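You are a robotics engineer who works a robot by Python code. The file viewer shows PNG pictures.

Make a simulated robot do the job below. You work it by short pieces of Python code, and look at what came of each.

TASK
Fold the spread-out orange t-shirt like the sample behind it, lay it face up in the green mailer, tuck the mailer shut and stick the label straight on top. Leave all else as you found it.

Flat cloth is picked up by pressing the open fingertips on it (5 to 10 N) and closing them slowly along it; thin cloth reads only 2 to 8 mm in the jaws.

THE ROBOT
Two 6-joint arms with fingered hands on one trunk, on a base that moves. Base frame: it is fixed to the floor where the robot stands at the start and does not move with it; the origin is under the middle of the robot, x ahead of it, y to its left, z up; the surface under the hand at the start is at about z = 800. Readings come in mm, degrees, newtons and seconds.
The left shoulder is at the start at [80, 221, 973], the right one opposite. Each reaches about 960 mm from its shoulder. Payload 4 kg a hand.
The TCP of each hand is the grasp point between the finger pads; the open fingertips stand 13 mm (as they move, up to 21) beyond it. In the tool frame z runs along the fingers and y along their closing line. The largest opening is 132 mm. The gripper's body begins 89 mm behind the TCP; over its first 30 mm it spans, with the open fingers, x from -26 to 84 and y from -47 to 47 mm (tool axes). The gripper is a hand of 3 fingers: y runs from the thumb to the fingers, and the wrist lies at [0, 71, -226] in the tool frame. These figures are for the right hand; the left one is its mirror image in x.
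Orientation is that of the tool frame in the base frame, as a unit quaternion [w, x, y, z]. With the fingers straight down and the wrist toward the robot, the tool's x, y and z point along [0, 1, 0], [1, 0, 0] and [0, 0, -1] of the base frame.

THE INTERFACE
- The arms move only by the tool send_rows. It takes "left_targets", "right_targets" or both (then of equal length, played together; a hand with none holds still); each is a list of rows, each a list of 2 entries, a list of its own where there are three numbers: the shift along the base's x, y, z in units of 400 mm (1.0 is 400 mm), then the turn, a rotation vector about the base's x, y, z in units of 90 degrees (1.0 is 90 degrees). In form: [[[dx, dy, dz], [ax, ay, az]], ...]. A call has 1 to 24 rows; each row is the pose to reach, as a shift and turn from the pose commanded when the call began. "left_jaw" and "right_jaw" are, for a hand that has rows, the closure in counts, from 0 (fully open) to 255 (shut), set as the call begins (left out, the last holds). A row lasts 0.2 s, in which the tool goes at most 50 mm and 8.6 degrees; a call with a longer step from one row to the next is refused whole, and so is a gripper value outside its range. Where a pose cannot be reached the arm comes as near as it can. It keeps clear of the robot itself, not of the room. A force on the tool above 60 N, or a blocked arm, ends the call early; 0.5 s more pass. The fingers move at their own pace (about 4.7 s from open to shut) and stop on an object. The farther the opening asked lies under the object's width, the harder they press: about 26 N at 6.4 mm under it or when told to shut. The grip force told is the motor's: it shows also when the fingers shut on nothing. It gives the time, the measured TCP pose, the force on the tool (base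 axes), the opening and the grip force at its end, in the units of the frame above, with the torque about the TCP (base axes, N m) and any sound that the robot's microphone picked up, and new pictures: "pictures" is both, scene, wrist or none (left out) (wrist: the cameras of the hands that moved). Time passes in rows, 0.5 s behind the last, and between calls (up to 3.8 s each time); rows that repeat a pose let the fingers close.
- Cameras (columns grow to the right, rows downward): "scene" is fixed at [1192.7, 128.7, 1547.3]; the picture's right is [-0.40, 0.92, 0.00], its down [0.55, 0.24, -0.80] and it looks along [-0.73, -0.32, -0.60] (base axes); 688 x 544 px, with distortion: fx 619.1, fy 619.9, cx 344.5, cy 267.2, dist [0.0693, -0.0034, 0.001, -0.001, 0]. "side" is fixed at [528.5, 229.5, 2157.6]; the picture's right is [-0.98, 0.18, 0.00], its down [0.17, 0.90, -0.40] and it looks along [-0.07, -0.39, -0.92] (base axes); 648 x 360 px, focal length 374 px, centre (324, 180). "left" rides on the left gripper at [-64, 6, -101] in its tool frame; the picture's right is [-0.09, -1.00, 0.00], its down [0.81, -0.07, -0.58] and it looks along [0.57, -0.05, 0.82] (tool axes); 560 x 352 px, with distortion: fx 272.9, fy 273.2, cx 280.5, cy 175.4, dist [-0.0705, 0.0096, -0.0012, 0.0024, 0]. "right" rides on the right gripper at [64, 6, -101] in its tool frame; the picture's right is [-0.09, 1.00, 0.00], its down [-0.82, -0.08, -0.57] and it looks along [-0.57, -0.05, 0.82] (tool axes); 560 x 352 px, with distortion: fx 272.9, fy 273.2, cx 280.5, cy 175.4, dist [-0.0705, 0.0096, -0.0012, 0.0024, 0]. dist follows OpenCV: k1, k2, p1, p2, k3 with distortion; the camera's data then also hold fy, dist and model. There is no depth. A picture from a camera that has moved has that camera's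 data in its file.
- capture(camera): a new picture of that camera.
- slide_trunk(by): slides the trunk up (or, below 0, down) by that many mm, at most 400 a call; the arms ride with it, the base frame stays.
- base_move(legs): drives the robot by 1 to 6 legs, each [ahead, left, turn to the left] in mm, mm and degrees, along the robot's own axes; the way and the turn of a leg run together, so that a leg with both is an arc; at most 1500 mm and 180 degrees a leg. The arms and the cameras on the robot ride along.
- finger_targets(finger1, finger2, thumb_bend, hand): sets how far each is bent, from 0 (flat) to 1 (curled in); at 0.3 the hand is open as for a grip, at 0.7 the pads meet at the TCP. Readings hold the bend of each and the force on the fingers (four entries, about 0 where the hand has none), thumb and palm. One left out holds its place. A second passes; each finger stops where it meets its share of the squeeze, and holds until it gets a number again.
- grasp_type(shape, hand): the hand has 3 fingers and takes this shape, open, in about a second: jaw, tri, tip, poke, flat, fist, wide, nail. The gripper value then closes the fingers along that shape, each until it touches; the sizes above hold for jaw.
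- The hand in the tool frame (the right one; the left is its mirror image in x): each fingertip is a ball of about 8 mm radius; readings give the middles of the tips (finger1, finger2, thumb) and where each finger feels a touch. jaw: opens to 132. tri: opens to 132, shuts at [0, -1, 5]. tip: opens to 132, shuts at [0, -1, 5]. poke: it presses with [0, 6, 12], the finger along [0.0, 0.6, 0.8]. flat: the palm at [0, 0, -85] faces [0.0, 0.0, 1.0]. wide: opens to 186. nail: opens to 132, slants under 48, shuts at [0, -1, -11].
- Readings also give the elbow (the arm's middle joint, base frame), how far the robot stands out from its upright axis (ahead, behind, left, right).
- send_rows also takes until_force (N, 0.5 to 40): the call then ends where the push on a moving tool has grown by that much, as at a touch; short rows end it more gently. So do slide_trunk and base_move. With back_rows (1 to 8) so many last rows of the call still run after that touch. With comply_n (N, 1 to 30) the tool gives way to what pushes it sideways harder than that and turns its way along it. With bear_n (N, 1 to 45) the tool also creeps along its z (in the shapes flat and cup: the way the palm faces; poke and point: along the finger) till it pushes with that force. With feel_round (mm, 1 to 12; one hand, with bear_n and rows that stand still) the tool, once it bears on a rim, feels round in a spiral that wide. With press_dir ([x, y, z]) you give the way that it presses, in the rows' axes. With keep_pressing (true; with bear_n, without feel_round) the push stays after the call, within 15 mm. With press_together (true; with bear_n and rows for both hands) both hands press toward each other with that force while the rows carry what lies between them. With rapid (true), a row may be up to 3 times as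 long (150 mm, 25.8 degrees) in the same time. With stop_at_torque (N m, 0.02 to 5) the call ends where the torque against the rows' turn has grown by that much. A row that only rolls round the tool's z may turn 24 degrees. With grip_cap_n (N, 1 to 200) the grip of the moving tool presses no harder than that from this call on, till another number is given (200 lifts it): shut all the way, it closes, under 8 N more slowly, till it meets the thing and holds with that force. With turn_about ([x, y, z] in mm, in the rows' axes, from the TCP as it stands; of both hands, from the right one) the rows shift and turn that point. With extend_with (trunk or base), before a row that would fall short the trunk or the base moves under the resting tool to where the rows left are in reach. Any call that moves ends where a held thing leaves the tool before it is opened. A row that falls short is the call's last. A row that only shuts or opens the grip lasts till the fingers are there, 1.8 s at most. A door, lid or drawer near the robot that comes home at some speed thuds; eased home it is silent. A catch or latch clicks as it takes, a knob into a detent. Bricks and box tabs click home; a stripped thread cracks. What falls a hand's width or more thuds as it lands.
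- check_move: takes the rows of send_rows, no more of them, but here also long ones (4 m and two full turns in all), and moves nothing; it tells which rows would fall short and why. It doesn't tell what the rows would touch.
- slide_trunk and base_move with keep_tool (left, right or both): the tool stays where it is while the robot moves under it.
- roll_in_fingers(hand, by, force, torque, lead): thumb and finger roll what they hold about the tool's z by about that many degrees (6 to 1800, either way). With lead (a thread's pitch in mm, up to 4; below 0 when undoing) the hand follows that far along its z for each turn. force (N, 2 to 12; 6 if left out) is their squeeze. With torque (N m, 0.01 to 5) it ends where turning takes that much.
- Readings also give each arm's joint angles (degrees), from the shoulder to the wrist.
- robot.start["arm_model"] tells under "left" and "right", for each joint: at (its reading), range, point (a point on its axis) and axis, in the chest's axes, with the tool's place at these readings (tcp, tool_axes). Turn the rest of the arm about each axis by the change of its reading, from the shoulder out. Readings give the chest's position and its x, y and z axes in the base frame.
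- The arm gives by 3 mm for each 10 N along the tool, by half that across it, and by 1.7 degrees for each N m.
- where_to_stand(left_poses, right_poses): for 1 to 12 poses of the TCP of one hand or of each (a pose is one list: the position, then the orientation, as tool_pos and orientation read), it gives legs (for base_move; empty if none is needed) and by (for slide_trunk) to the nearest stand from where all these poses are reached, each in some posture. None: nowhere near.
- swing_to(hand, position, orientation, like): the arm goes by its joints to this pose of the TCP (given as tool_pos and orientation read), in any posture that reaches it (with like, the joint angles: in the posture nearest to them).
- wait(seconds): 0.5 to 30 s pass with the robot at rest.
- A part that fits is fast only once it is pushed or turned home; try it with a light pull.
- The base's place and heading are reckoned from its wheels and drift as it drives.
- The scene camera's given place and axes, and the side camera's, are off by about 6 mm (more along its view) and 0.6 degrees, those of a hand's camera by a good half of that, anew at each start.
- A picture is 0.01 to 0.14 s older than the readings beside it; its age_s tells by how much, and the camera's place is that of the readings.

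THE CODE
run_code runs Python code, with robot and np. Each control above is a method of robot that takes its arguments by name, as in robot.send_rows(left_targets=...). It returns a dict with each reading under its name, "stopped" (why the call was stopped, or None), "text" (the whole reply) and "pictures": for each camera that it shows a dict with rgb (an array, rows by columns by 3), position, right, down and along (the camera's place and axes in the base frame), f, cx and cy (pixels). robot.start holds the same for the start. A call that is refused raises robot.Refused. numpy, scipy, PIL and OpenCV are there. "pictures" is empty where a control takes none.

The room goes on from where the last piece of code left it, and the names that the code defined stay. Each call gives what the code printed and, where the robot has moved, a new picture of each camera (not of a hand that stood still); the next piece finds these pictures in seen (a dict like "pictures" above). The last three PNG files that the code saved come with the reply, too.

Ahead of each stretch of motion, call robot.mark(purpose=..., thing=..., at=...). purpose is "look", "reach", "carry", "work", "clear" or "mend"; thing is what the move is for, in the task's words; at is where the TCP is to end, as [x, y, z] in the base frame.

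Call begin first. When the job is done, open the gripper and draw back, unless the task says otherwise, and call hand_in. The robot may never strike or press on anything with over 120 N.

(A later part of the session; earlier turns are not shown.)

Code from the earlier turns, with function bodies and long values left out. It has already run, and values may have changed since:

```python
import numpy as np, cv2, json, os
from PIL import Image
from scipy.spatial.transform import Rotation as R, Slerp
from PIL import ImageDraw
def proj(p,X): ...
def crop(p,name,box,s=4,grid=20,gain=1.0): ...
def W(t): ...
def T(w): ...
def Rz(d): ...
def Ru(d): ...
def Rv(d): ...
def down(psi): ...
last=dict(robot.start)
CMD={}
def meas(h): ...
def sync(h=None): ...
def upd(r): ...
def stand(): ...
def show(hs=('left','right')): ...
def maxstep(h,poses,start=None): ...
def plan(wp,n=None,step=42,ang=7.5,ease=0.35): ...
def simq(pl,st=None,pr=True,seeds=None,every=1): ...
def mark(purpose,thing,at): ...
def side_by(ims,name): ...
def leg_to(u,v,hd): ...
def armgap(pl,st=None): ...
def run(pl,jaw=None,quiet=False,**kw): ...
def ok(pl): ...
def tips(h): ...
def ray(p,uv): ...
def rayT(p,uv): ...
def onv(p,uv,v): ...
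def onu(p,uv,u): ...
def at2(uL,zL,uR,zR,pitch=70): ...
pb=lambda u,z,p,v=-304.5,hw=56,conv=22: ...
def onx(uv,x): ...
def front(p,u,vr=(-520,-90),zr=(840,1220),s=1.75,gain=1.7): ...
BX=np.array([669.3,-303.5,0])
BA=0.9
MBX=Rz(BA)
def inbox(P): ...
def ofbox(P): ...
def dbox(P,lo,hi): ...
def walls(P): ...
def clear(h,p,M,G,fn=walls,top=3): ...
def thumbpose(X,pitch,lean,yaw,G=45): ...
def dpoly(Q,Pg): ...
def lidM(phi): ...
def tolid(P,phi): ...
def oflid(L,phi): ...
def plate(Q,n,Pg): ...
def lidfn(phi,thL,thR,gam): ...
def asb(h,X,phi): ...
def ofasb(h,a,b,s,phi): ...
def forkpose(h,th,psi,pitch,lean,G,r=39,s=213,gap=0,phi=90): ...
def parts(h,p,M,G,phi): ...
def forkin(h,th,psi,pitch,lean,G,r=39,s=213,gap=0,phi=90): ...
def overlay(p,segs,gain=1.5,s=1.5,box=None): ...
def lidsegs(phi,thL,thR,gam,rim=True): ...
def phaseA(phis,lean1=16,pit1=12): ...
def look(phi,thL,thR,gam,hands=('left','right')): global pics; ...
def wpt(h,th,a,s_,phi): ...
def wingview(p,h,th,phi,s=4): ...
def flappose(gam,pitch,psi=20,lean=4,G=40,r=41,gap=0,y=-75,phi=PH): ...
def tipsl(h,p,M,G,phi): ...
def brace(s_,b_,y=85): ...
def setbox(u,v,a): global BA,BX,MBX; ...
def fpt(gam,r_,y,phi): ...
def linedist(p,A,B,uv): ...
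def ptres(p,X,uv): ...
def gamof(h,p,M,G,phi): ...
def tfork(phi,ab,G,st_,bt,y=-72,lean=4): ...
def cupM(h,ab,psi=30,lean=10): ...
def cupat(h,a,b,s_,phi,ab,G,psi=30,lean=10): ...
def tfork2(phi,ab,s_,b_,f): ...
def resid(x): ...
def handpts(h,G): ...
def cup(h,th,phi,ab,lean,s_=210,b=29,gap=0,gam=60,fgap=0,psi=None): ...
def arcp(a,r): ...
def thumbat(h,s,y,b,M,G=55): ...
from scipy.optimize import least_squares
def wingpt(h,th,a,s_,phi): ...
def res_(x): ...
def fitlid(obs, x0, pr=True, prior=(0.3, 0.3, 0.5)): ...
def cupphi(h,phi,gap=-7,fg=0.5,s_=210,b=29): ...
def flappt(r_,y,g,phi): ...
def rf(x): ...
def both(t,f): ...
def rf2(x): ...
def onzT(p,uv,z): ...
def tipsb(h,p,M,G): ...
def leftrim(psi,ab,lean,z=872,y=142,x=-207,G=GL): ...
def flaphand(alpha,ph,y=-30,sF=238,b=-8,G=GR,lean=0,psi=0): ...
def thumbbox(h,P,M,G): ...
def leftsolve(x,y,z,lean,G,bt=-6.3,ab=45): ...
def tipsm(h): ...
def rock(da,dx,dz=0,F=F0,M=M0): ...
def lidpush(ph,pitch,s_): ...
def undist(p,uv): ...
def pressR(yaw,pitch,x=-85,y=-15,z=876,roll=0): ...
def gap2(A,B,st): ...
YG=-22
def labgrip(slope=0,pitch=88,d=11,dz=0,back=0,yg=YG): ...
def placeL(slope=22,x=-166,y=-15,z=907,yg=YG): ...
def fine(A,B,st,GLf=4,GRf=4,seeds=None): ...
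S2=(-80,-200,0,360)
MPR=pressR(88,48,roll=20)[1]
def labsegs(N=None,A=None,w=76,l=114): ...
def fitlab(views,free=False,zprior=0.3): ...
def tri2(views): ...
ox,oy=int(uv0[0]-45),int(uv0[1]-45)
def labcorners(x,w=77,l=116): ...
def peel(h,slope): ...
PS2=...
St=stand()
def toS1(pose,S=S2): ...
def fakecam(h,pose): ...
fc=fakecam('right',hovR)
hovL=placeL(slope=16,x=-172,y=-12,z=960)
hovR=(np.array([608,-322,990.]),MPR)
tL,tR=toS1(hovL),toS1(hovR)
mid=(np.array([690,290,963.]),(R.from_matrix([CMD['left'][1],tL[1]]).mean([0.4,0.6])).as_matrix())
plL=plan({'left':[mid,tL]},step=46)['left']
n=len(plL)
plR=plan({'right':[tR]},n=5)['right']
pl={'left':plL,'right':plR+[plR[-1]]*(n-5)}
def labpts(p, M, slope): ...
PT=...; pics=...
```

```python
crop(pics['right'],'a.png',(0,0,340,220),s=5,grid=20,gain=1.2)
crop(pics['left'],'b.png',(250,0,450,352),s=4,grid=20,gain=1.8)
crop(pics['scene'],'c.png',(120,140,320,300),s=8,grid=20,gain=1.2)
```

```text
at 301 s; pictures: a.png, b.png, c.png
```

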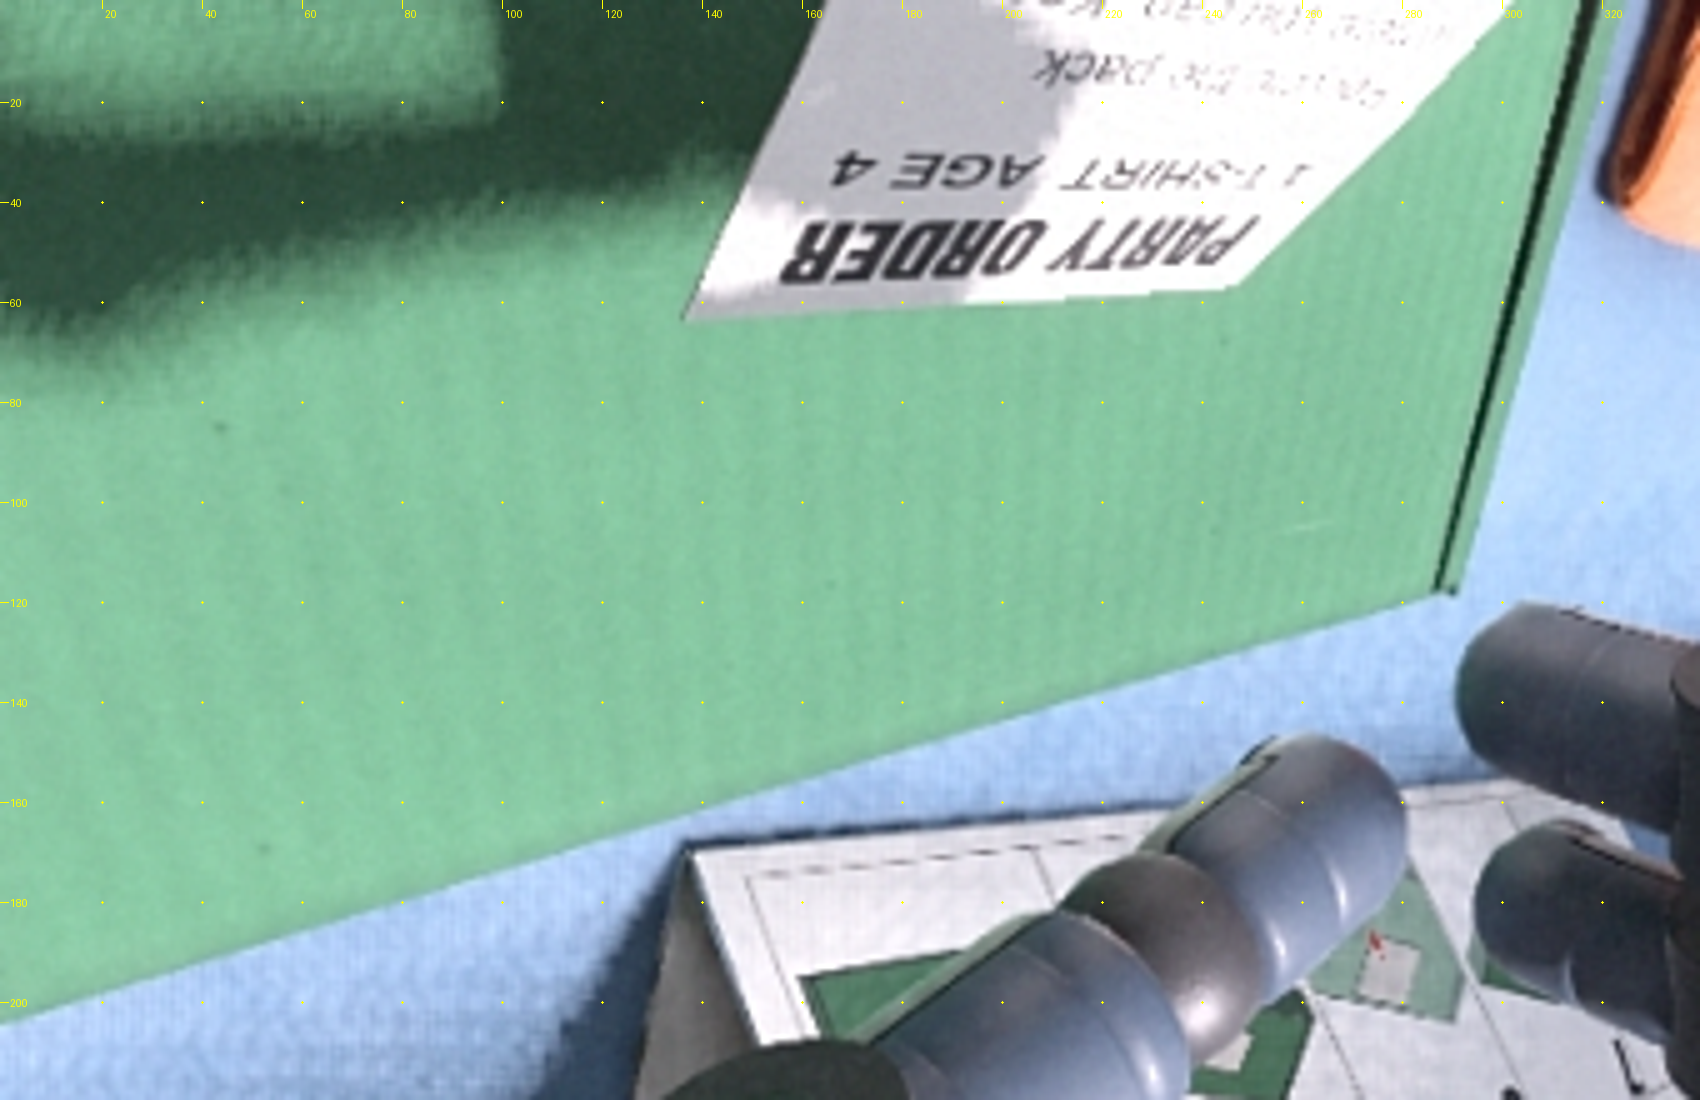

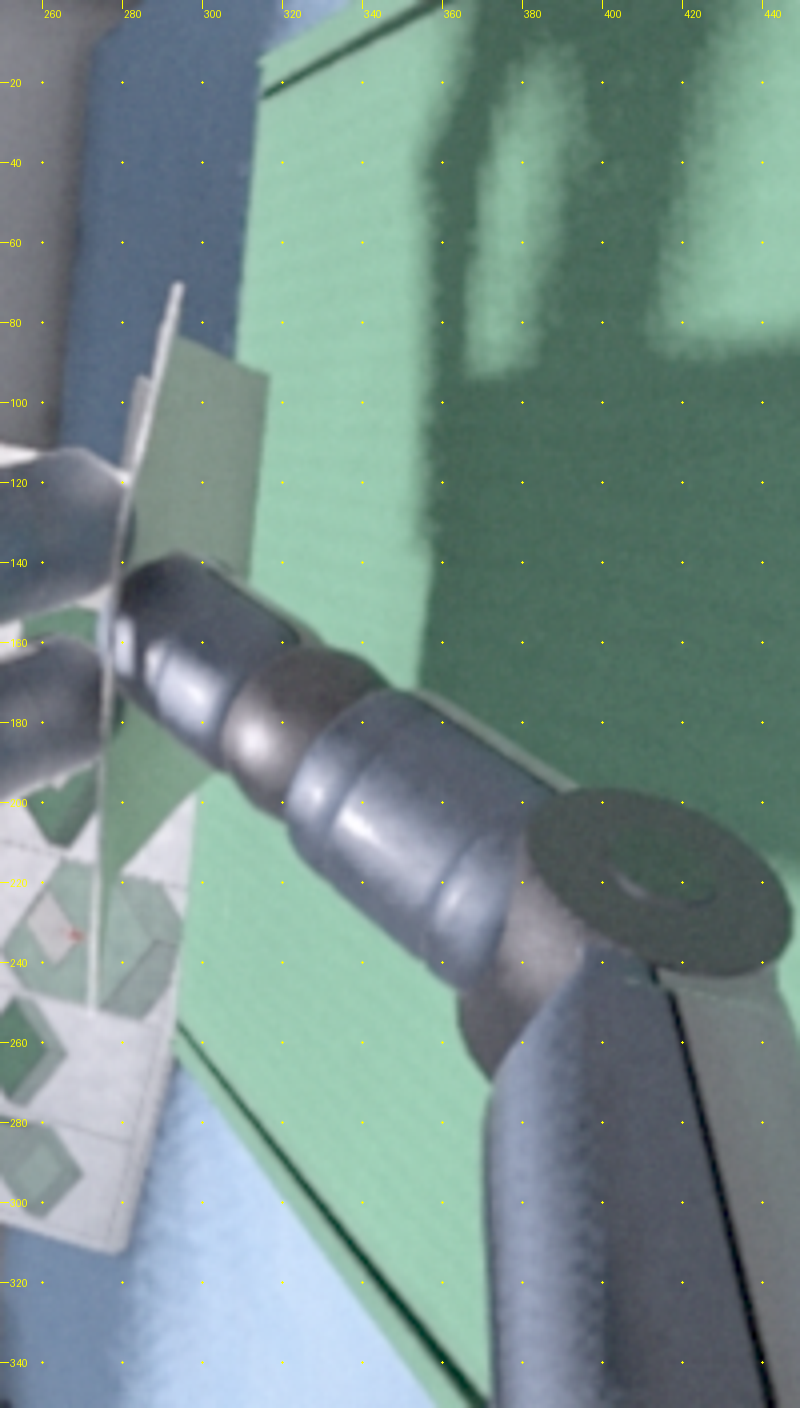

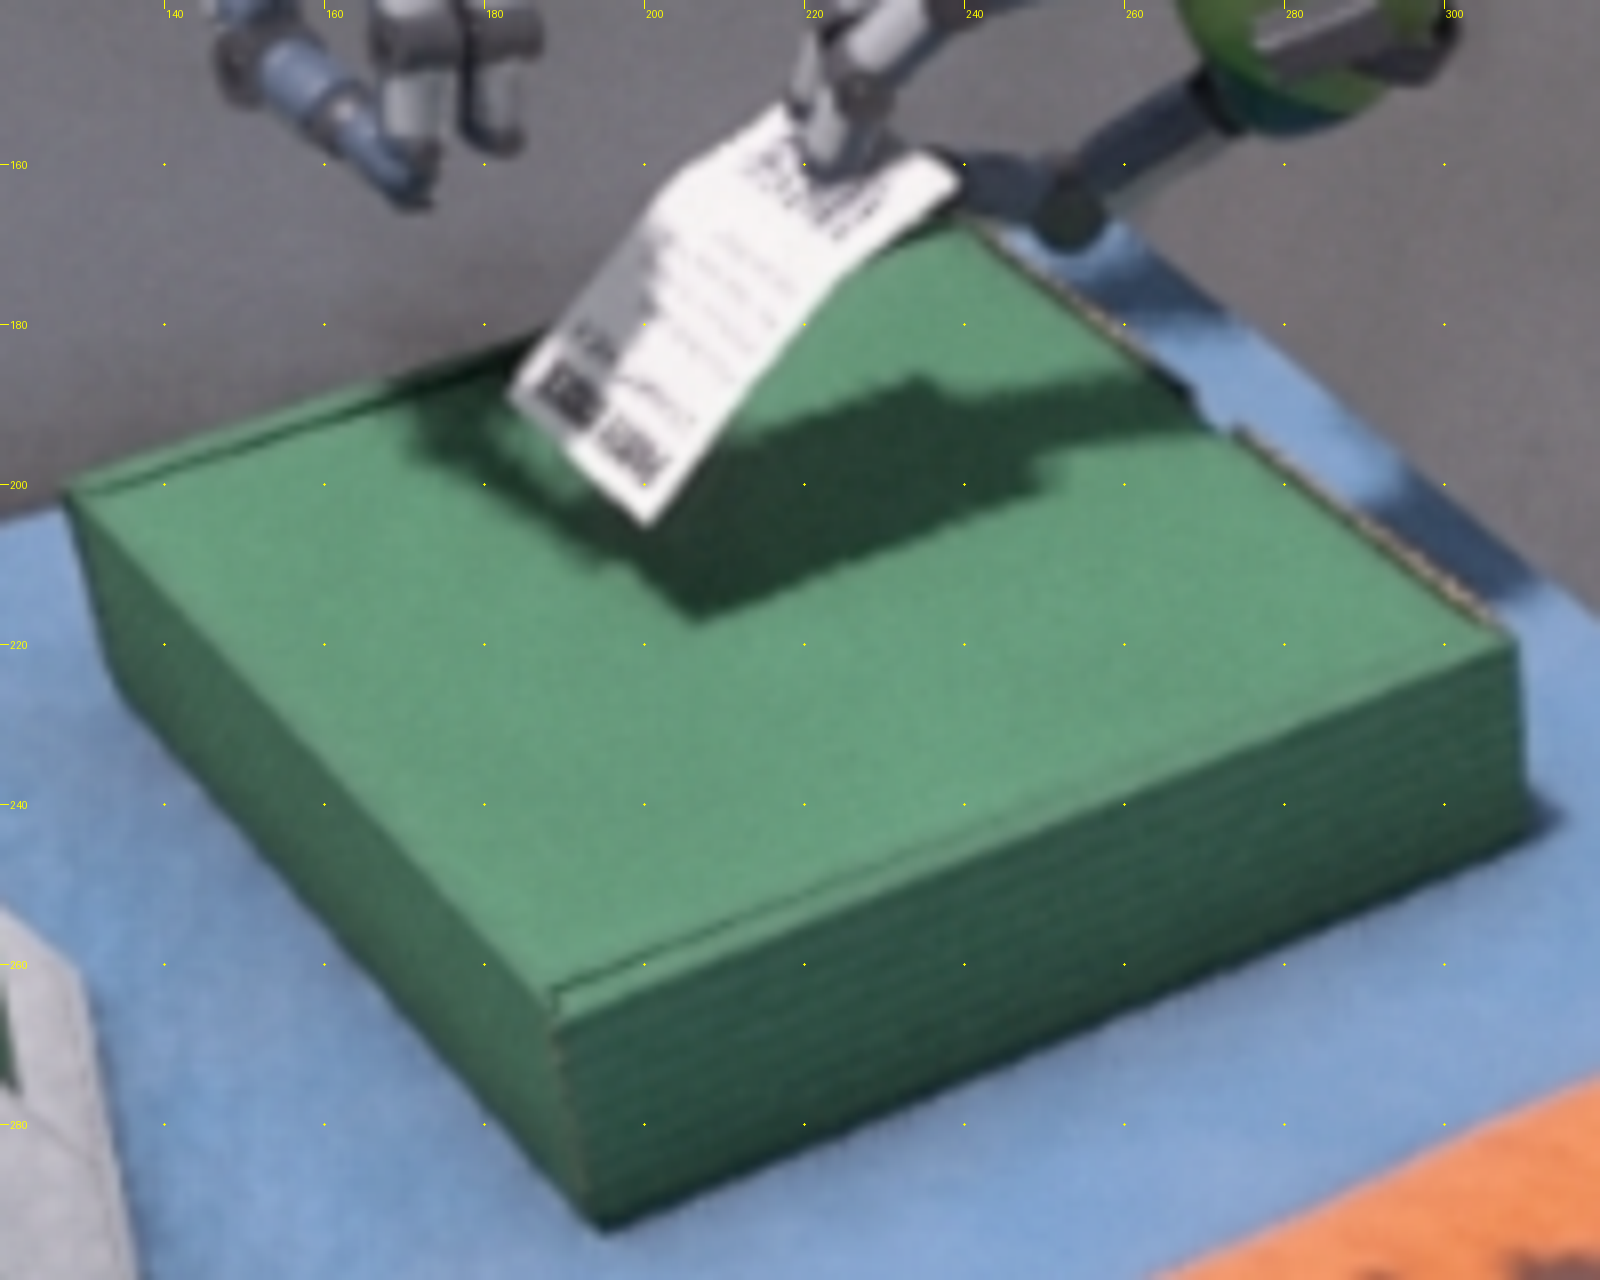

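```python
ZT=868
def fitbox2(pics,Ls):
    B0=(BX[0],BX[1],BA)
    def res(x):
        setbox(*x[:3]); o=[]
        for cam,kind,uvs in Ls:
            A,B={'gapL':((0,x[3],ZT),(-250,x[3],ZT-1)),'gapR':((0,-x[3],ZT),(-250,-x[3],ZT-1)),'outL':((0,x[4],ZT),(-250,x[4],ZT)),'outR':((0,-x[4],ZT),(-250,-x[4],ZT)),'back':((1.5,-100,ZT),(1.5,100,ZT))}[kind]
            for uv in uvs: o.append(linedist(pics[cam],ofbox(A),ofbox(B),uv))
        return np.r_[o,0.1*(x[3]-134.5),0.1*(x[4]-145)]
    f=least_squares(res,list(B0)+[134.5,145]); print('box',f.x.round(1),res(f.x).round(1)); setbox(*B0); return f.x
Ls=[('right','gapL',[(286.8,117.3),(317,0)]),('right','outL',[(290.8,119),(324,0)]),('right','back',[(286,118.5),(140,161),(0,204.5)]),
    ('left','gapR',[(314.5,23.5),(358,0)]),('left','outR',[(313.5,14.5)]),('left','gapL',[(293.5,255),(369,351)]),('left','outL',[(292,261.5),(359,351)]),('left','back',[(314,24),(308.5,88),(298.5,200),(293.5,255)])]
xb=fitbox2(pics,Ls); xl=fitbox2(pics,[l for l in Ls if l[0]=='left']); xr=fitbox2(pics,[l for l in Ls if l[0]=='right'])
setbox(*xb[:3])
def camfix(p,pts):
    def mk(x):
        c=dict(p); dR=R.from_rotvec(np.radians(x[3:6])).as_matrix(); c['position']=np.array(p['position'])+x[:3]
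        for k in('right','down','along'): c[k]=dR@np.array(p[k])
        return c
    def res(x): c=mk(x); return np.r_[np.concatenate([proj(c,W(ofbox(X)[None]))[0]-uv for X,uv in pts]),x[:3]*0.03,x[3:]*0.3]
    f=least_squares(res,np.zeros(6)); print('cam',f.x.round(1),res(f.x).round(1)); return mk(f.x)
w=xb[4]
SC=camfix(pics['scene'],[((1.5,-w,ZT),(127.3,200.8)),((1.5,w,ZT),(189.2,267.5)),((-258,w,ZT),(309,220)),((1.5,w,801),(195,293.6)),((-258,w,801),(310.3,244.3)),((1.5,-w,801),(134,225.5))])
def tri3(views):
    f=least_squares(lambda X:np.concatenate([ptres(p,X,uv) for p,uv in views]),ofbox((-120,0,920))); return inbox(f.x).round(1),np.round(np.linalg.norm(f.fun.reshape(-1,3),axis=1),1)
print('FR',tri3([(pics['right'],(136,63.8)),(pics['left'],(316.6,93)),(SC,(182.8,189.3))]),tri3([(pics['right'],(136,63.8)),(SC,(182.8,189.3))]),tri3([(pics['left'],(316.6,93)),(SC,(182.8,189.3))]))
print('FL',tri3([(pics['right'],(246.8,57)),(SC,(200.2,205.4))]))
print('NL',tri3([(pics['left'],(272.5,252.5)),(SC,(239.8,162.3))]))
print('bendR',tri3([(pics['left'],(283.5,93.5)),(SC,(203.5,162))]))
print('TCP',inbox(meas('left')[0]).round(1),inbox(tipsm('left')).round(1).tolist())
```

```text
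box [ 677.  -282.     4.3  134.5  145. ] [-1.1  0.1 -0.4 -0.1 -0.4 -0.8 -1.3  0.6 -0.9  0.3  0.8 -0.3  0.6  0.2
  1.4  1.4  1.   0.8 -0.  -0. ]
box [ 674.4 -283.     3.8  134.   144.5] [ 0.4 -0.5  0.1  0.1 -0.2 -0.1  0.3 -0.2 -0.1  0.1  0.2 -0.1 -0. ]
box [ 678.  -281.     4.7  134.7  144.8] [-0.4  0.4  0.  -0.  -0.2  0.2  0.   0.  -0. ]
cam [-15.2  37.5   4.7  -0.1  -0.7   1.9] [-0.1 -1.3  0.5 -0.9 -0.5 -1.4  0.4  1.4 -0.5  1.4  0.2  0.7 -0.5  1.1
  0.1 -0.  -0.2  0.6]
FR (array([-86.6, -55.6, 902.6]), array([1.9, 1.8, 0.7])) (array([-86.1, -54.5, 903.9]), array([0.6, 0.6])) (array([-87.8, -56.8, 901.8]), array([0.4, 0.4]))
FL (array([-86.3,  21.6, 903. ]), array([0.7, 0.7]))
NL (array([-184.5,   19.5,  964.8]), array([0.1, 0.1]))
bendR (array([-139.3,  -50.4,  949.1]), array([1.4, 1.4]))
TCP [-173.9  -17.9  959.8] [[-173.2, -30.7, 966.5], [-163.6, -8.7, 961.9], [-172.4, -19.5, 951.8]]
at 301 s; pictures: none, as the robot has not moved
```

```python
pL,ML=CMD['left']; PB_=inbox(pL); print(PB_.round(1))
def layL(x,z,sl,y=-17.7): return ofbox((x,y,z)),MBX@Rv(sl-16)@MBX.T@ML
def pressP(x,y,z,M=None): M=MPR if M is None else M; return ofbox((x,y,z))-M@[0,-11.5,4],M
rowsL=[layL(*a) for a in((-170,953,16),(-163,940,16),(-158.5,928,16),(-159.5,920,17),(-163,912,20),(-166,905,23),(-167.5,899.5,25),(-168,896.5,26))]
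rowsR=plan({'right':[pressP(-84,-17,897)]},n=8,ease=0.3)['right']
pl={'left':rowsL,'right':rowsR}
Pt,Rr_,N=handpts('left',12)
for i in range(8):
    p,M=rowsL[i]; low=((p+Pt@M.T)[:,2]-Rr_); print(i,'low %.1f'%low.min(),N[int(low.argmin())],fine(rowsL[i],rowsR[i],tuple(stand()))[:5])
print(fine(rowsL[-1],pressP(-84,-17,874),tuple(stand())))
if ok(pl):
    mark('carry','label',rowsL[-1][0])
    r=run(pl)
    print(last['left_finger forces'])
    pics={k:robot.capture(camera=k)['pictures'][k] for k in('side','scene','left','right')}; PU=dict(pics)
    tg=[ofbox(x) for x in((-70,21.5,866.5),(-70,-55.5,866.5),(-186,-55.5,864.5),(-186,21.5,864.5))]; tgs=[(tg[i],tg[(i+1)%4]) for i in range(4)]
    SC2=dict(SC); SC2['rgb']=pics['scene']['rgb']
    side_by([overlay(SC2,tgs,1.3,7,(150,130,290,260)),overlay(pics['side'],[],1.6,9,(300,75,400,175))],'b.png')
    side_by([overlay(pics[k],tgs,s=1.6) for k in('left','right')],'c.png')
```

```text
[-173.9  -17.9  959.8]
0 low 919.0 td (49, 'cam', 'elbow', 'room', 67)
1 low 906.0 td (51, 'f2d', 'f1d', 'room', 69)
2 low 894.0 td (45, 'f2d', 'f1d', 'room', 71)
3 low 886.9 td (41, 'f2d', 'f1d', 'room', 74)
4 low 881.7 td (39, 'f2d', 'f1d', 'room', 77)
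5 low 877.6 td (38, 'f2d', 'f1d', 'room', 79)
6 low 874.1 td (37, 'f2d', 'f1d', 'room', 81)
7 low 872.1 td (35, 'f2d', 'f1d', 'room', 83)
(30, 'f2d', 'f1m', 'room', 83, {'left': ([-36, 11, 100, 0, -85, 22], 0, 30, [355, -240, 1059]), 'right': ([1, 32, 73, 10, -92, -105], 0, 23, [570, -425, 1085])})
left p [ 510.4 -311.3  896.3] y [0.47 0.02 0.88] z [ 0.84 -0.32 -0.44] F [ 2.1 -0.9 -0.8] gap 0.0 gf 8.0 q [-36  10 100   0 -85  22]
right p [ 590.6 -300.4  908. ] y [-0.36  0.62  0.7 ] z [-0.02  0.74 -0.67] F [ 0.1  1.1 -0.9] gap 5.1 gf 0.0 q [   1   32   76   10  -95 -104]
stopped: None | clock 303.3 | stand [-8.030e+01 -2.012e+02  3.000e-01  3.622e+02]
[3.3, 3.3, 0.0, 0.0, 6.4, 0.0]
at 303 s; pictures: scene, right, left, side, b.png, c.png
```

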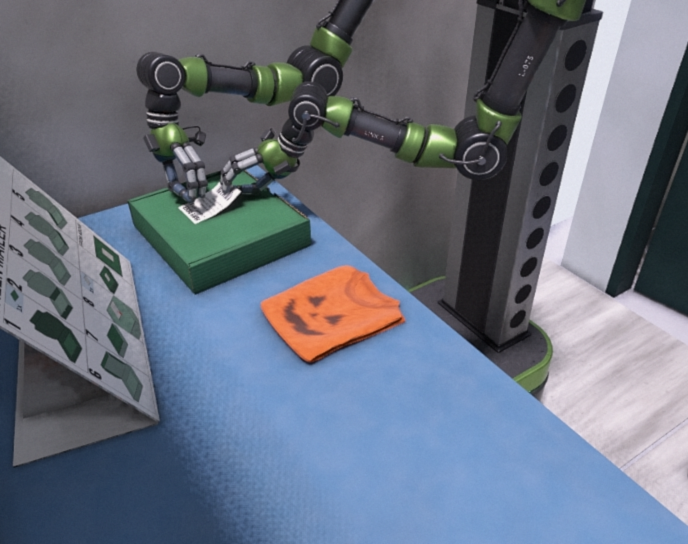

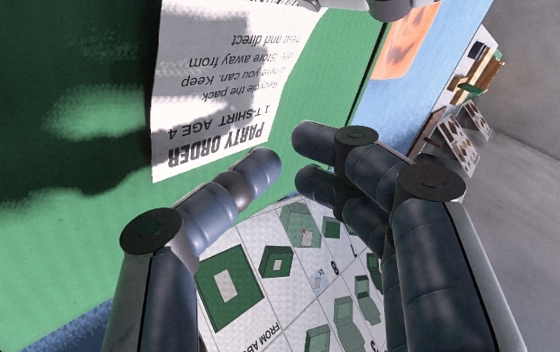

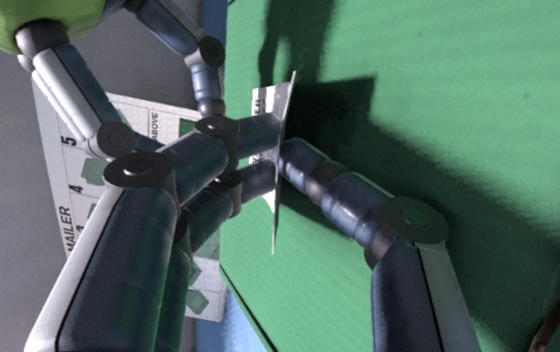

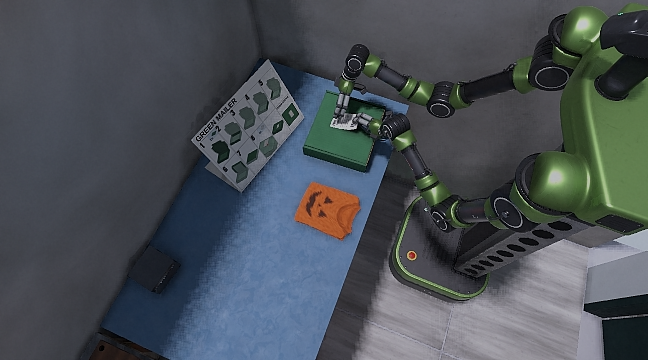

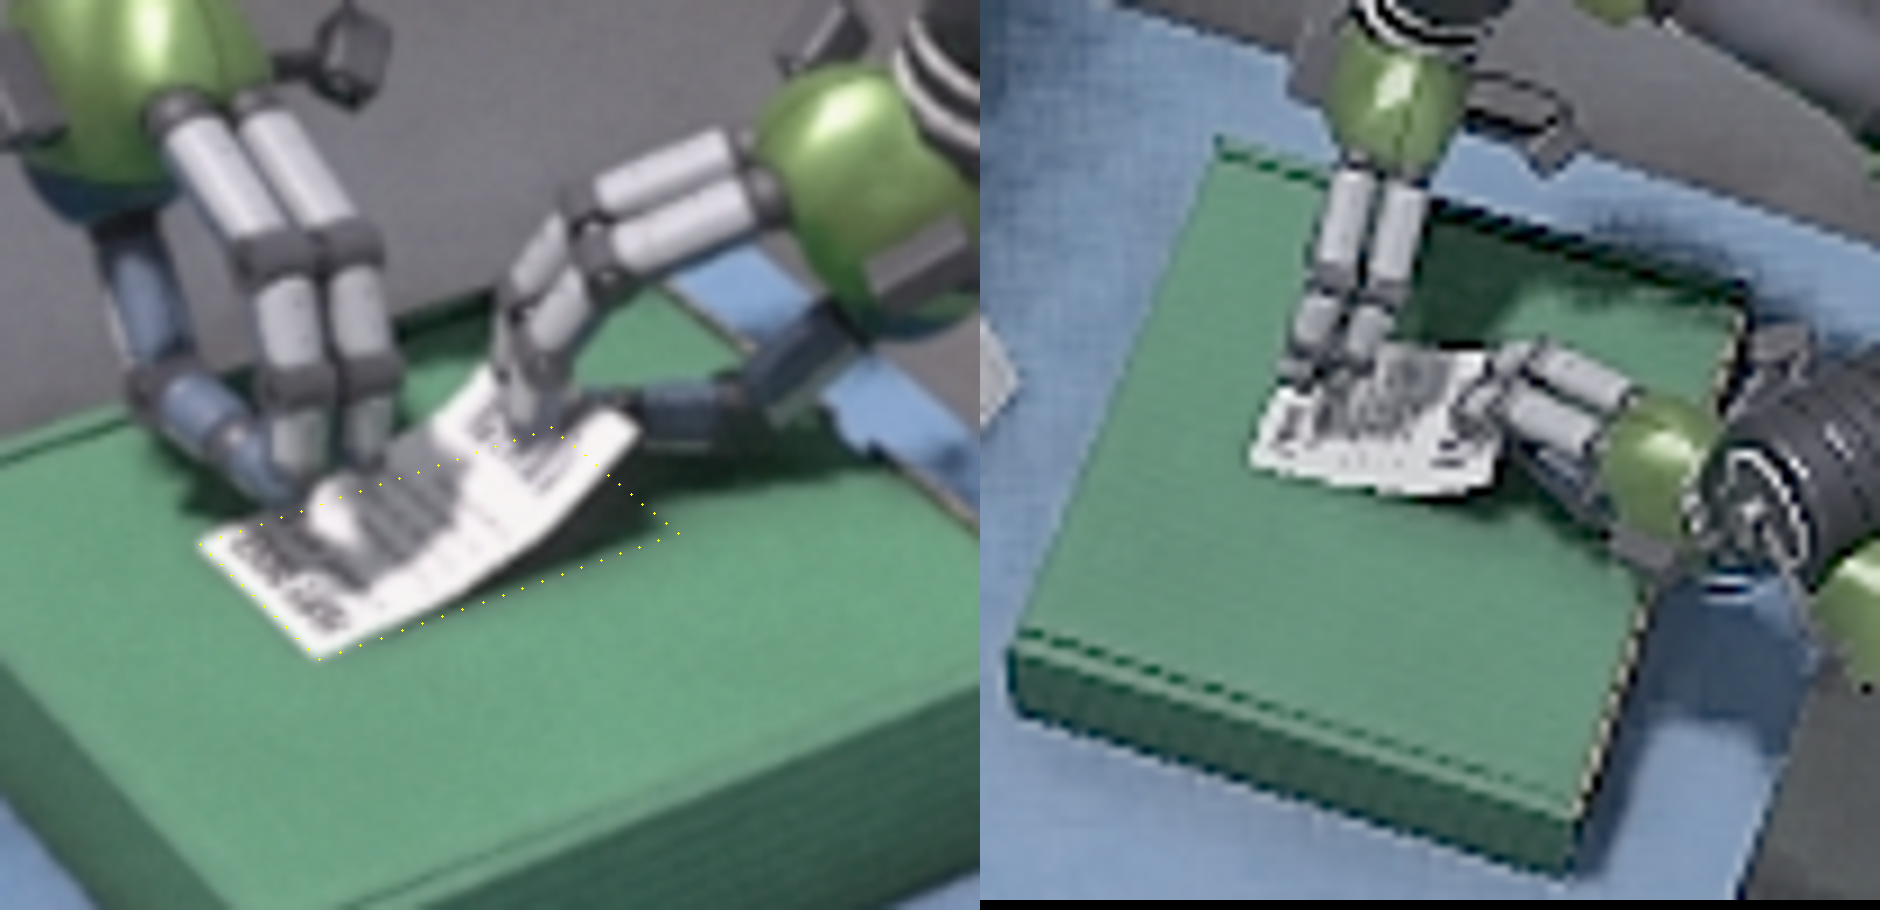

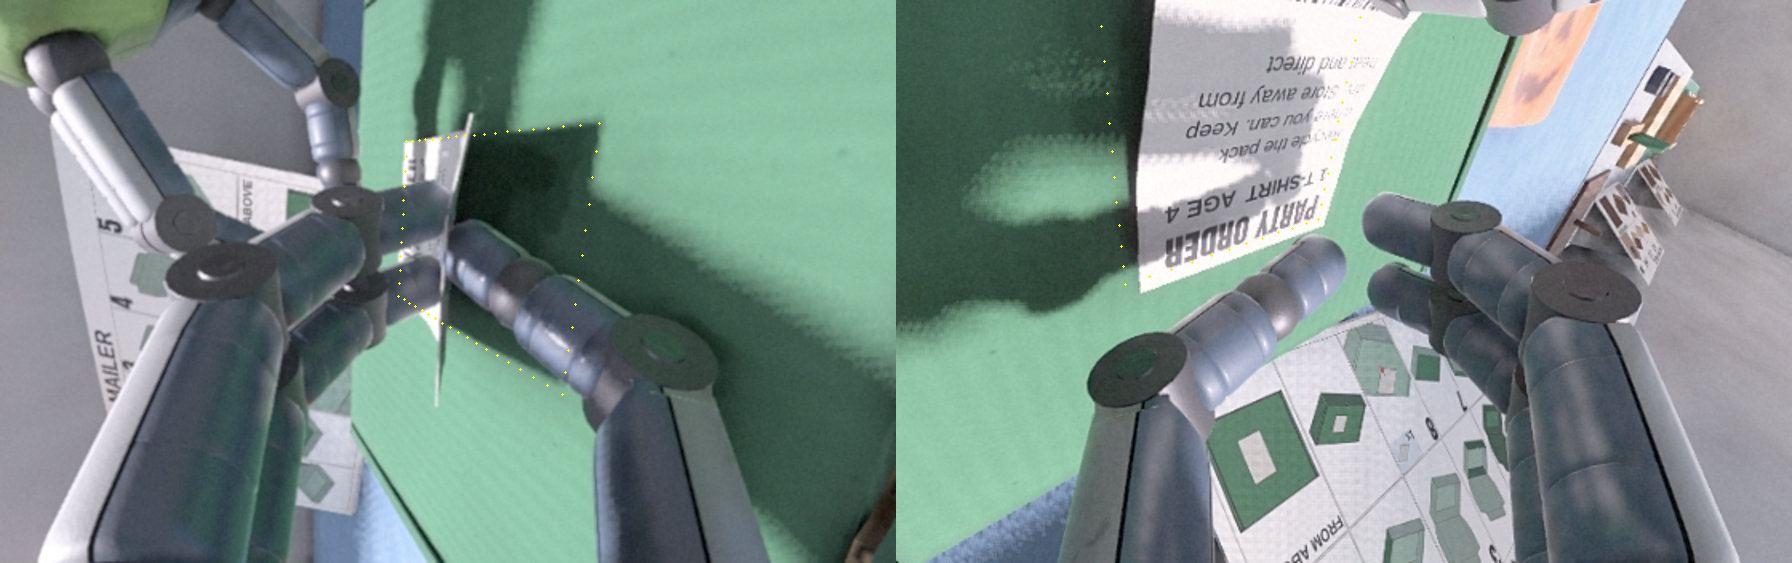

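```python
mark('work','label',pressP(-84,-17,874)[0])
r=run({'right':[pressP(-84,-17,z) for z in(888,881)]},quiet=True)
r=run({'right':[pressP(-84,-17,z) for z in(878,875.5,873,871,869,867)]},until_force=4)
print(inbox(tipsm('right')).round(1).tolist(),last['right_finger forces'])
```

```text
right p [ 590.9 -300.3  884.5] y [-0.36  0.62  0.7 ] z [-0.02  0.74 -0.67] F [-1.1  1.2  2.5] gap 3.9 gf 0.0 q [   1   31   73   10  -91 -105]
stopped: stopped in row 6 (right hand): the force on the tool changed by as much as was asked; the commanded pose now lies on the row's line, as far along as the tool got | clock 305.9 | stand [-8.090e+01 -2.012e+02  3.000e-01  3.622e+02]
[[-101.7, -3.4, 885.7], [-79.2, 1.2, 891.5], [-83.3, -15.2, 875.0]] [0.1, 0.0, 0.0, 0.1, 3.7, 0.1]
at 306 s; pictures: scene, right, side
```

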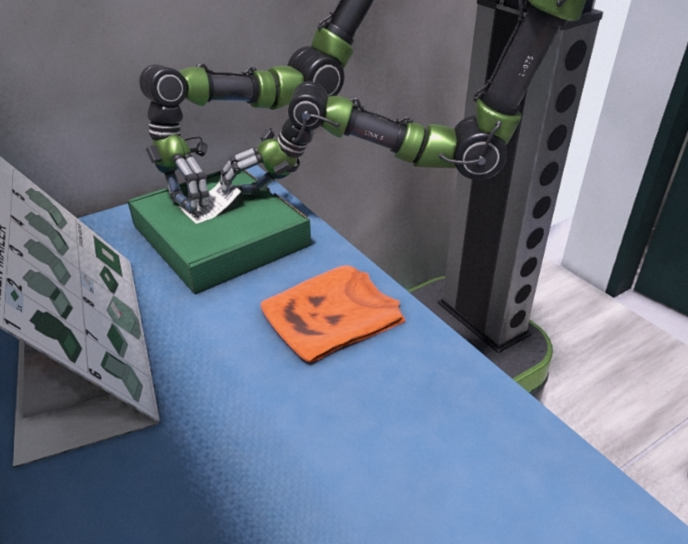

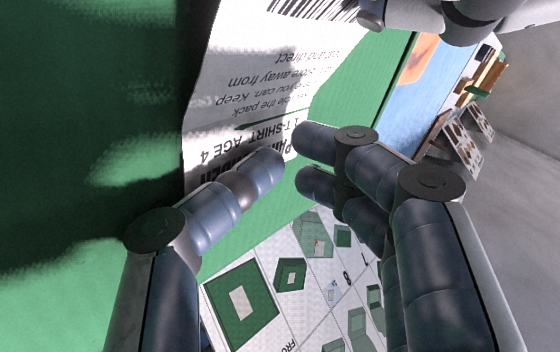

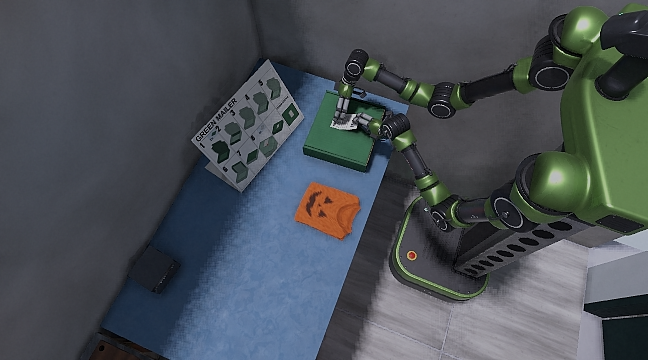

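```python
pL,ML2=CMD['left']
ds=((0,0,0.5),(0,0,1),(-7,1,4.5),(-20,3,11),(-38,12,22),(-58,32,38),(-76,62,56),(-88,90,70),(-93,104,76))
pl={'left':[(pL+MBX@np.array(d,float),ML2) for d in ds]}
print(maxstep('left',pl['left'])); armgap(pl); simq({'left':pl['left'][-1:]})
if ok(pl):
    mark('clear','label',pl['left'][-1][0])
    r=run(pl,jaw={'left':226})
    print(last['right_finger forces'])
    pics={k:robot.capture(camera=k)['pictures'][k] for k in('side','scene','left','right')}; PV=dict(pics)
    SC2['rgb']=pics['scene']['rgb']
    side_by([overlay(SC2,tgs,1.3,7,(150,130,290,260)),overlay(pics['side'],[],1.6,9,(300,75,400,175))],'b.png')
    side_by([overlay(pics[k],tgs,s=1.6) for k in('left','right')],'c.png')
```

```text
0.8029516560369795
arm gap [22 22 29 30 24 31 56 82 96] {'left': 'err 0 marg 13 low 958'}
l 0 [ 410 -216  972] q [ -33   -4  131    2 -102   19] e0 m13 elb [  5  16 958] wr [ 254 -143 1135]
left p [ 409.7 -215.3  973.2] y [0.47 0.02 0.88] z [ 0.84 -0.32 -0.44] F [ 1.8 -1.4 -1. ] gap 15.0 gf 0.1 q [ -33   -5  132    2 -101   19]
stopped: None | clock 309.2 | stand [-8.170e+01 -2.012e+02  3.000e-01  3.623e+02]
[0.0, 0.1, 0.1, 0.0, 6.7, 0.1]
at 309 s; pictures: scene, left, side, b.png, c.png
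```

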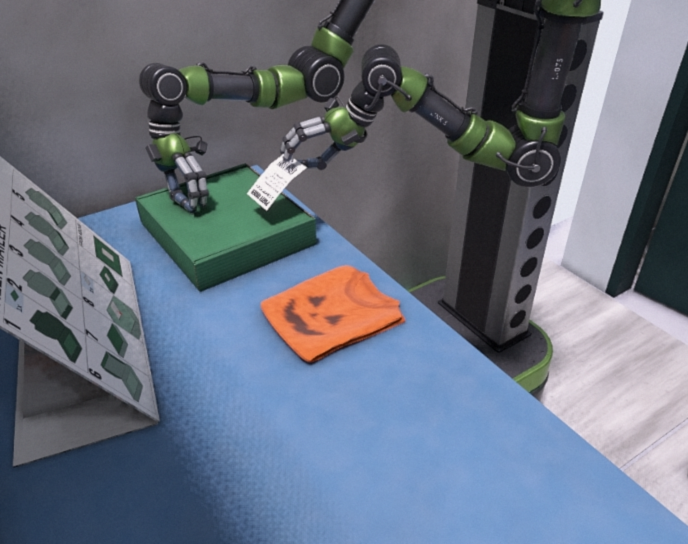

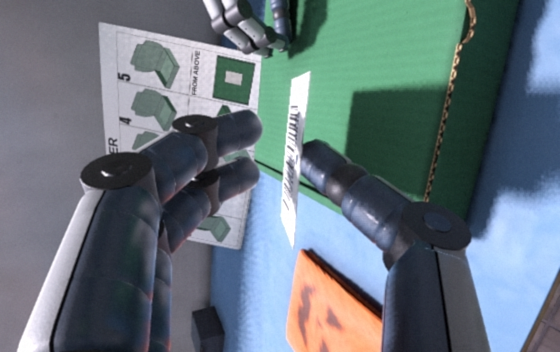

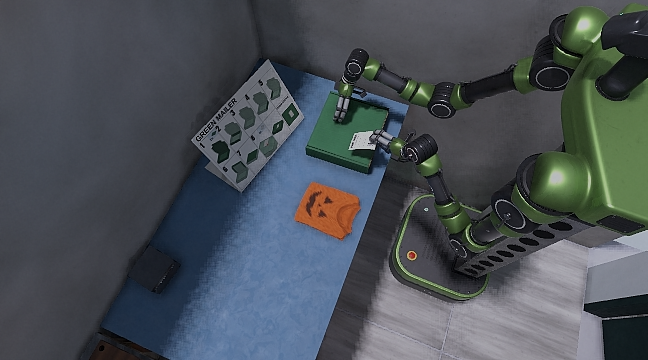

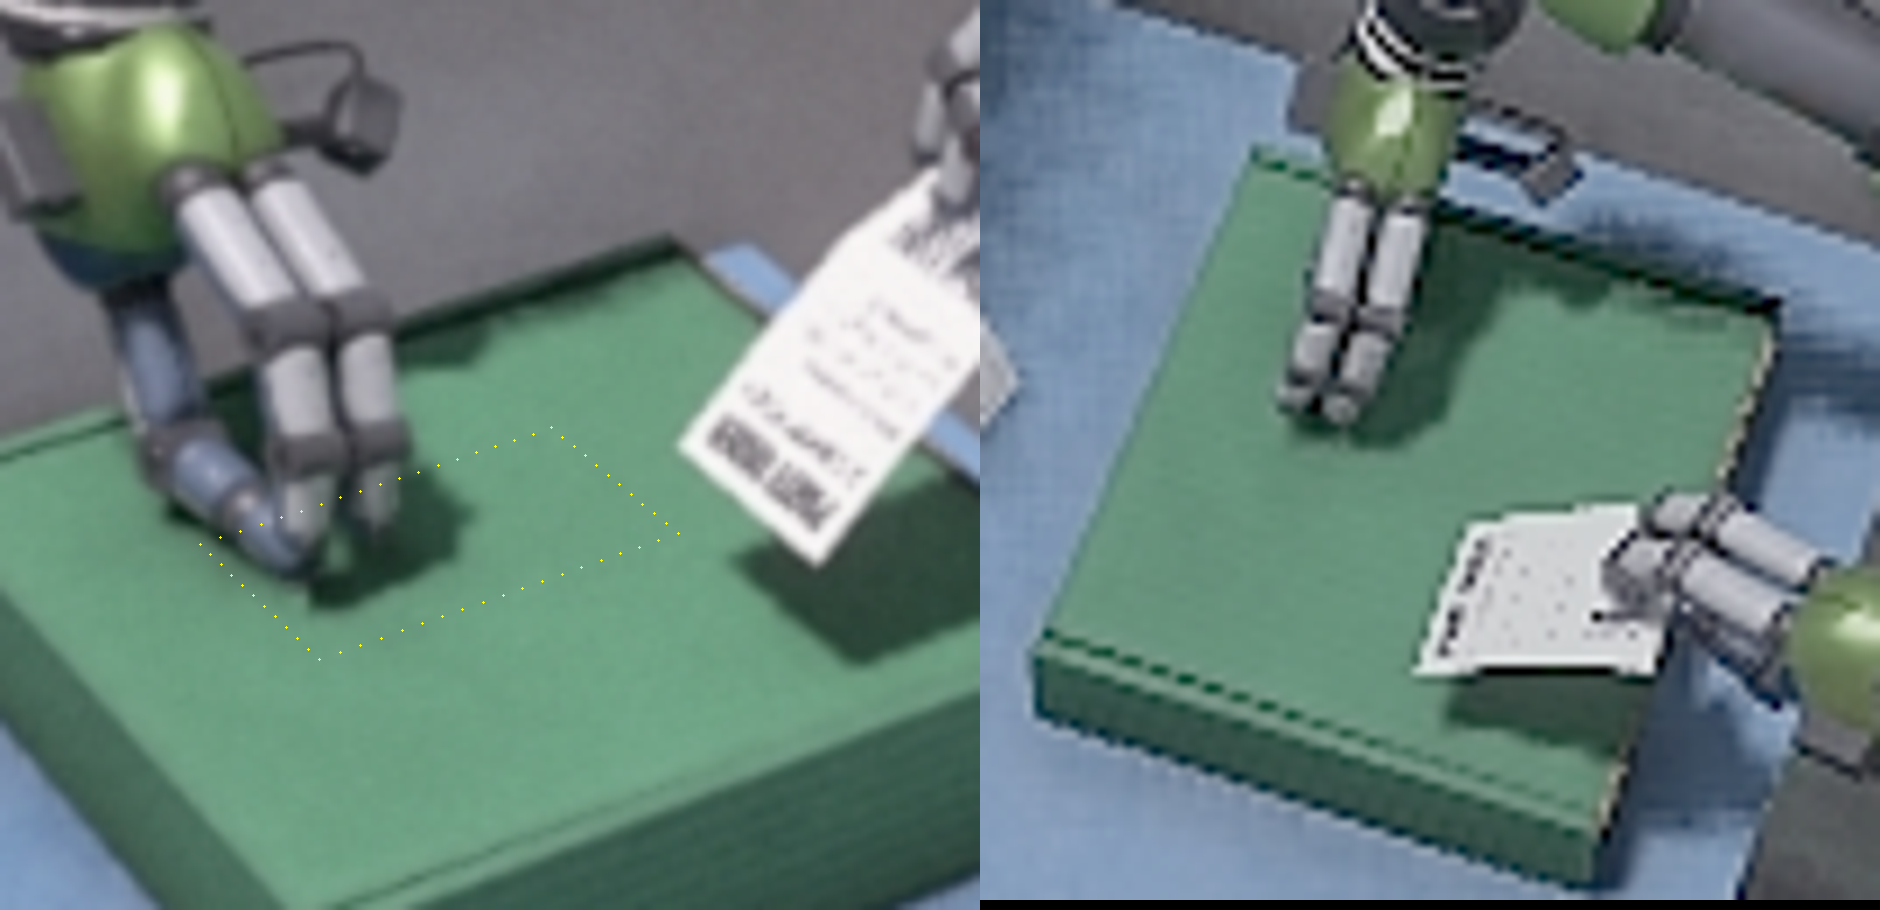

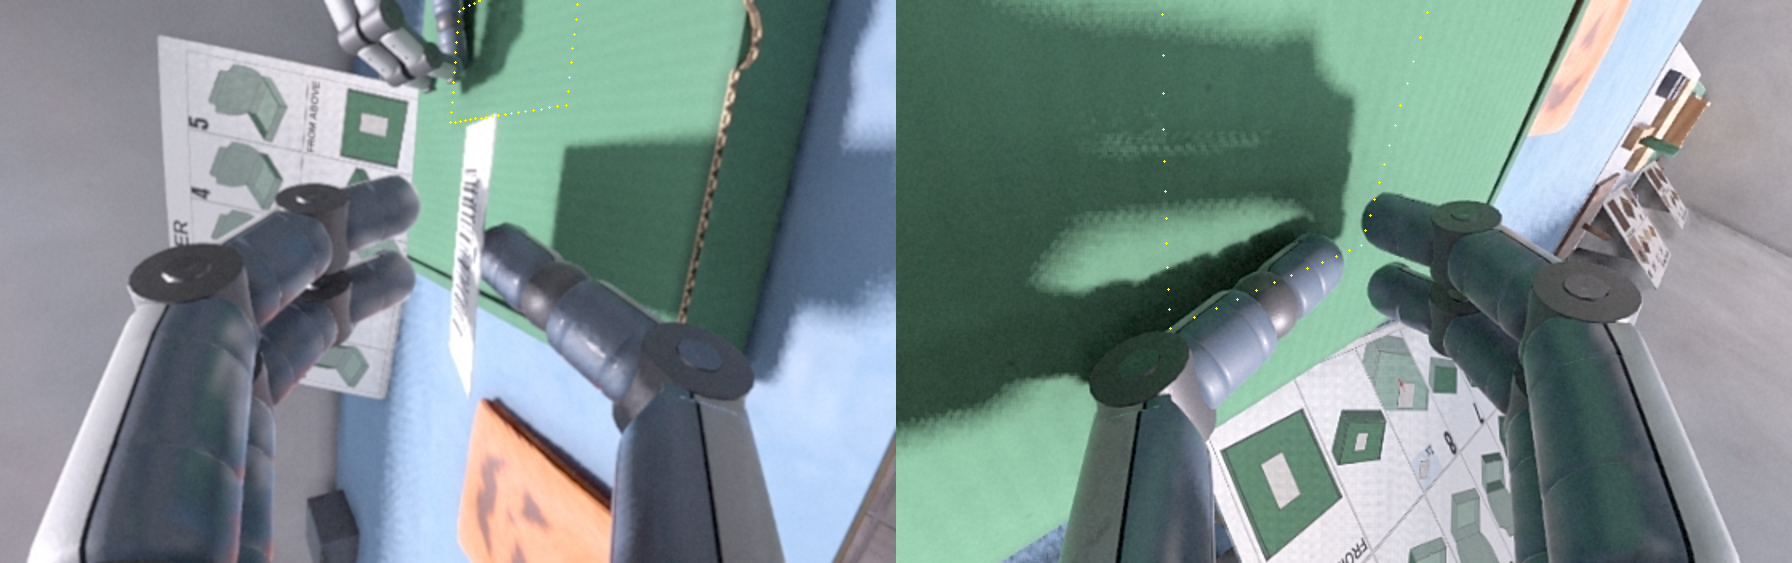

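```python
print(last['left_finger forces'],last.get('left_touch'),last['left_fingertips'])
print([l for l in r['text'].split('\n') if not l.startswith(('left_','right_'))])
def ony(p,uv,y):
    c,v=ray(p,uv); c=inbox(T(c)); v=T(v[0])@MBX; return c+v*(y-c[1])/v[1]
def edgeprofile(p,rows_,x0,x1,side,y,thr=None):
    out=[]
    im=p['rgb'].astype(float); wht=im[...,0]/np.maximum(im[...,1],1)
    for v in rows_:
        w=wht[v,x0:x1]; idx=np.where(w>0.85)[0]
        if len(idx)==0: continue
        i=idx[0] if side<0 else idx[-1]
        j=i+side
        if not 0<=j<len(w): continue
        u=x0+i+side*(w[i]-0.85)/max(w[i]-w[j],1e-6); out.append(ony(p,(u,v),y))
    return np.array(out)
E1=edgeprofile(PU['right'],range(2,180,2),140,200,-1,-53.3)
E2=edgeprofile(PT['right'],range(1,62,1),125,190,-1,-54.5)
import matplotlib; matplotlib.use('Agg'); import matplotlib.pyplot as plt
fig,ax=plt.subplots(figsize=(12,8)); ax.plot(E1[:,0],E1[:,2],'.-'); ax.plot(E2[:,0],E2[:,2],'.-'); ax.set_aspect('equal'); ax.grid(); fig.savefig('a.png')
crop(pics['scene'],'b.png',(230,120,330,220),s=10,grid=10,gain=0.8)
crop(pics['left'],'c.png',(230,50,380,270),s=5,grid=20,gain=1.2)
```

```text
[0.0, 0.0, 0.1, 0.0, 0.9, 0.1] [None, None, [0.4, -8.8, 2.9]] [[-12.4, 15.3, 6.0], [12.5, 14.3, 5.3], [0.1, -17.4, 4.3]]
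['clock: 309.2', "left joints allow a turn about the tool's z of: [200.0, -140.0]", 'trunk travel left (down, up): [-588.0, 252.0]', 'robot x, y, heading: [-172.1, -124.0, -32.1]', 'stands out: [710.0, 290.0, 320.0, 290.0]', 'chest position: [-174.5, -128.2, 1339.0]', 'chest axes: [[0.8511, -0.525, -0.0016], [0.525, 0.8511, 0.0005], [0.0011, -0.0012, 1.0]]']
Traceback (most recent call last):
  File "code184", line 19, in <module>
    import matplotlib; matplotlib.use('Agg'); import matplotlib.pyplot as plt
    ^^^^^^^^^^^^^^^^^
ModuleNotFoundError: No module named 'matplotlib'
at 309 s; pictures: none, as the robot has not moved
```

```python
im=Image.new('RGB',(1300,900),'white'); d=ImageDraw.Draw(im)
for x in range(-190,-50,10): d.line([(x+190)*9,0,(x+190)*9,900],fill=(220,220,220)); d.text(((x+190)*9+2,2),str(x),fill='black')
for z in range(860,960,10): d.line([0,(955-z)*9,1300,(955-z)*9],fill=(220,220,220)); d.text((2,(955-z)*9),str(z),fill='black')
for E,c in((E1,'red'),(E2,'blue')):
    for x,y,z in E: d.ellipse([(x+190)*9-2,(955-z)*9-2,(x+190)*9+2,(955-z)*9+2],fill=c)
im.save('a.png')
crop(pics['scene'],'b.png',(230,120,330,220),s=10,grid=10,gain=0.8)
crop(pics['left'],'c.png',(230,50,380,270),s=5,grid=20,gain=1.2)
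```

```text
at 309 s; pictures: a.png, b.png, c.png
```

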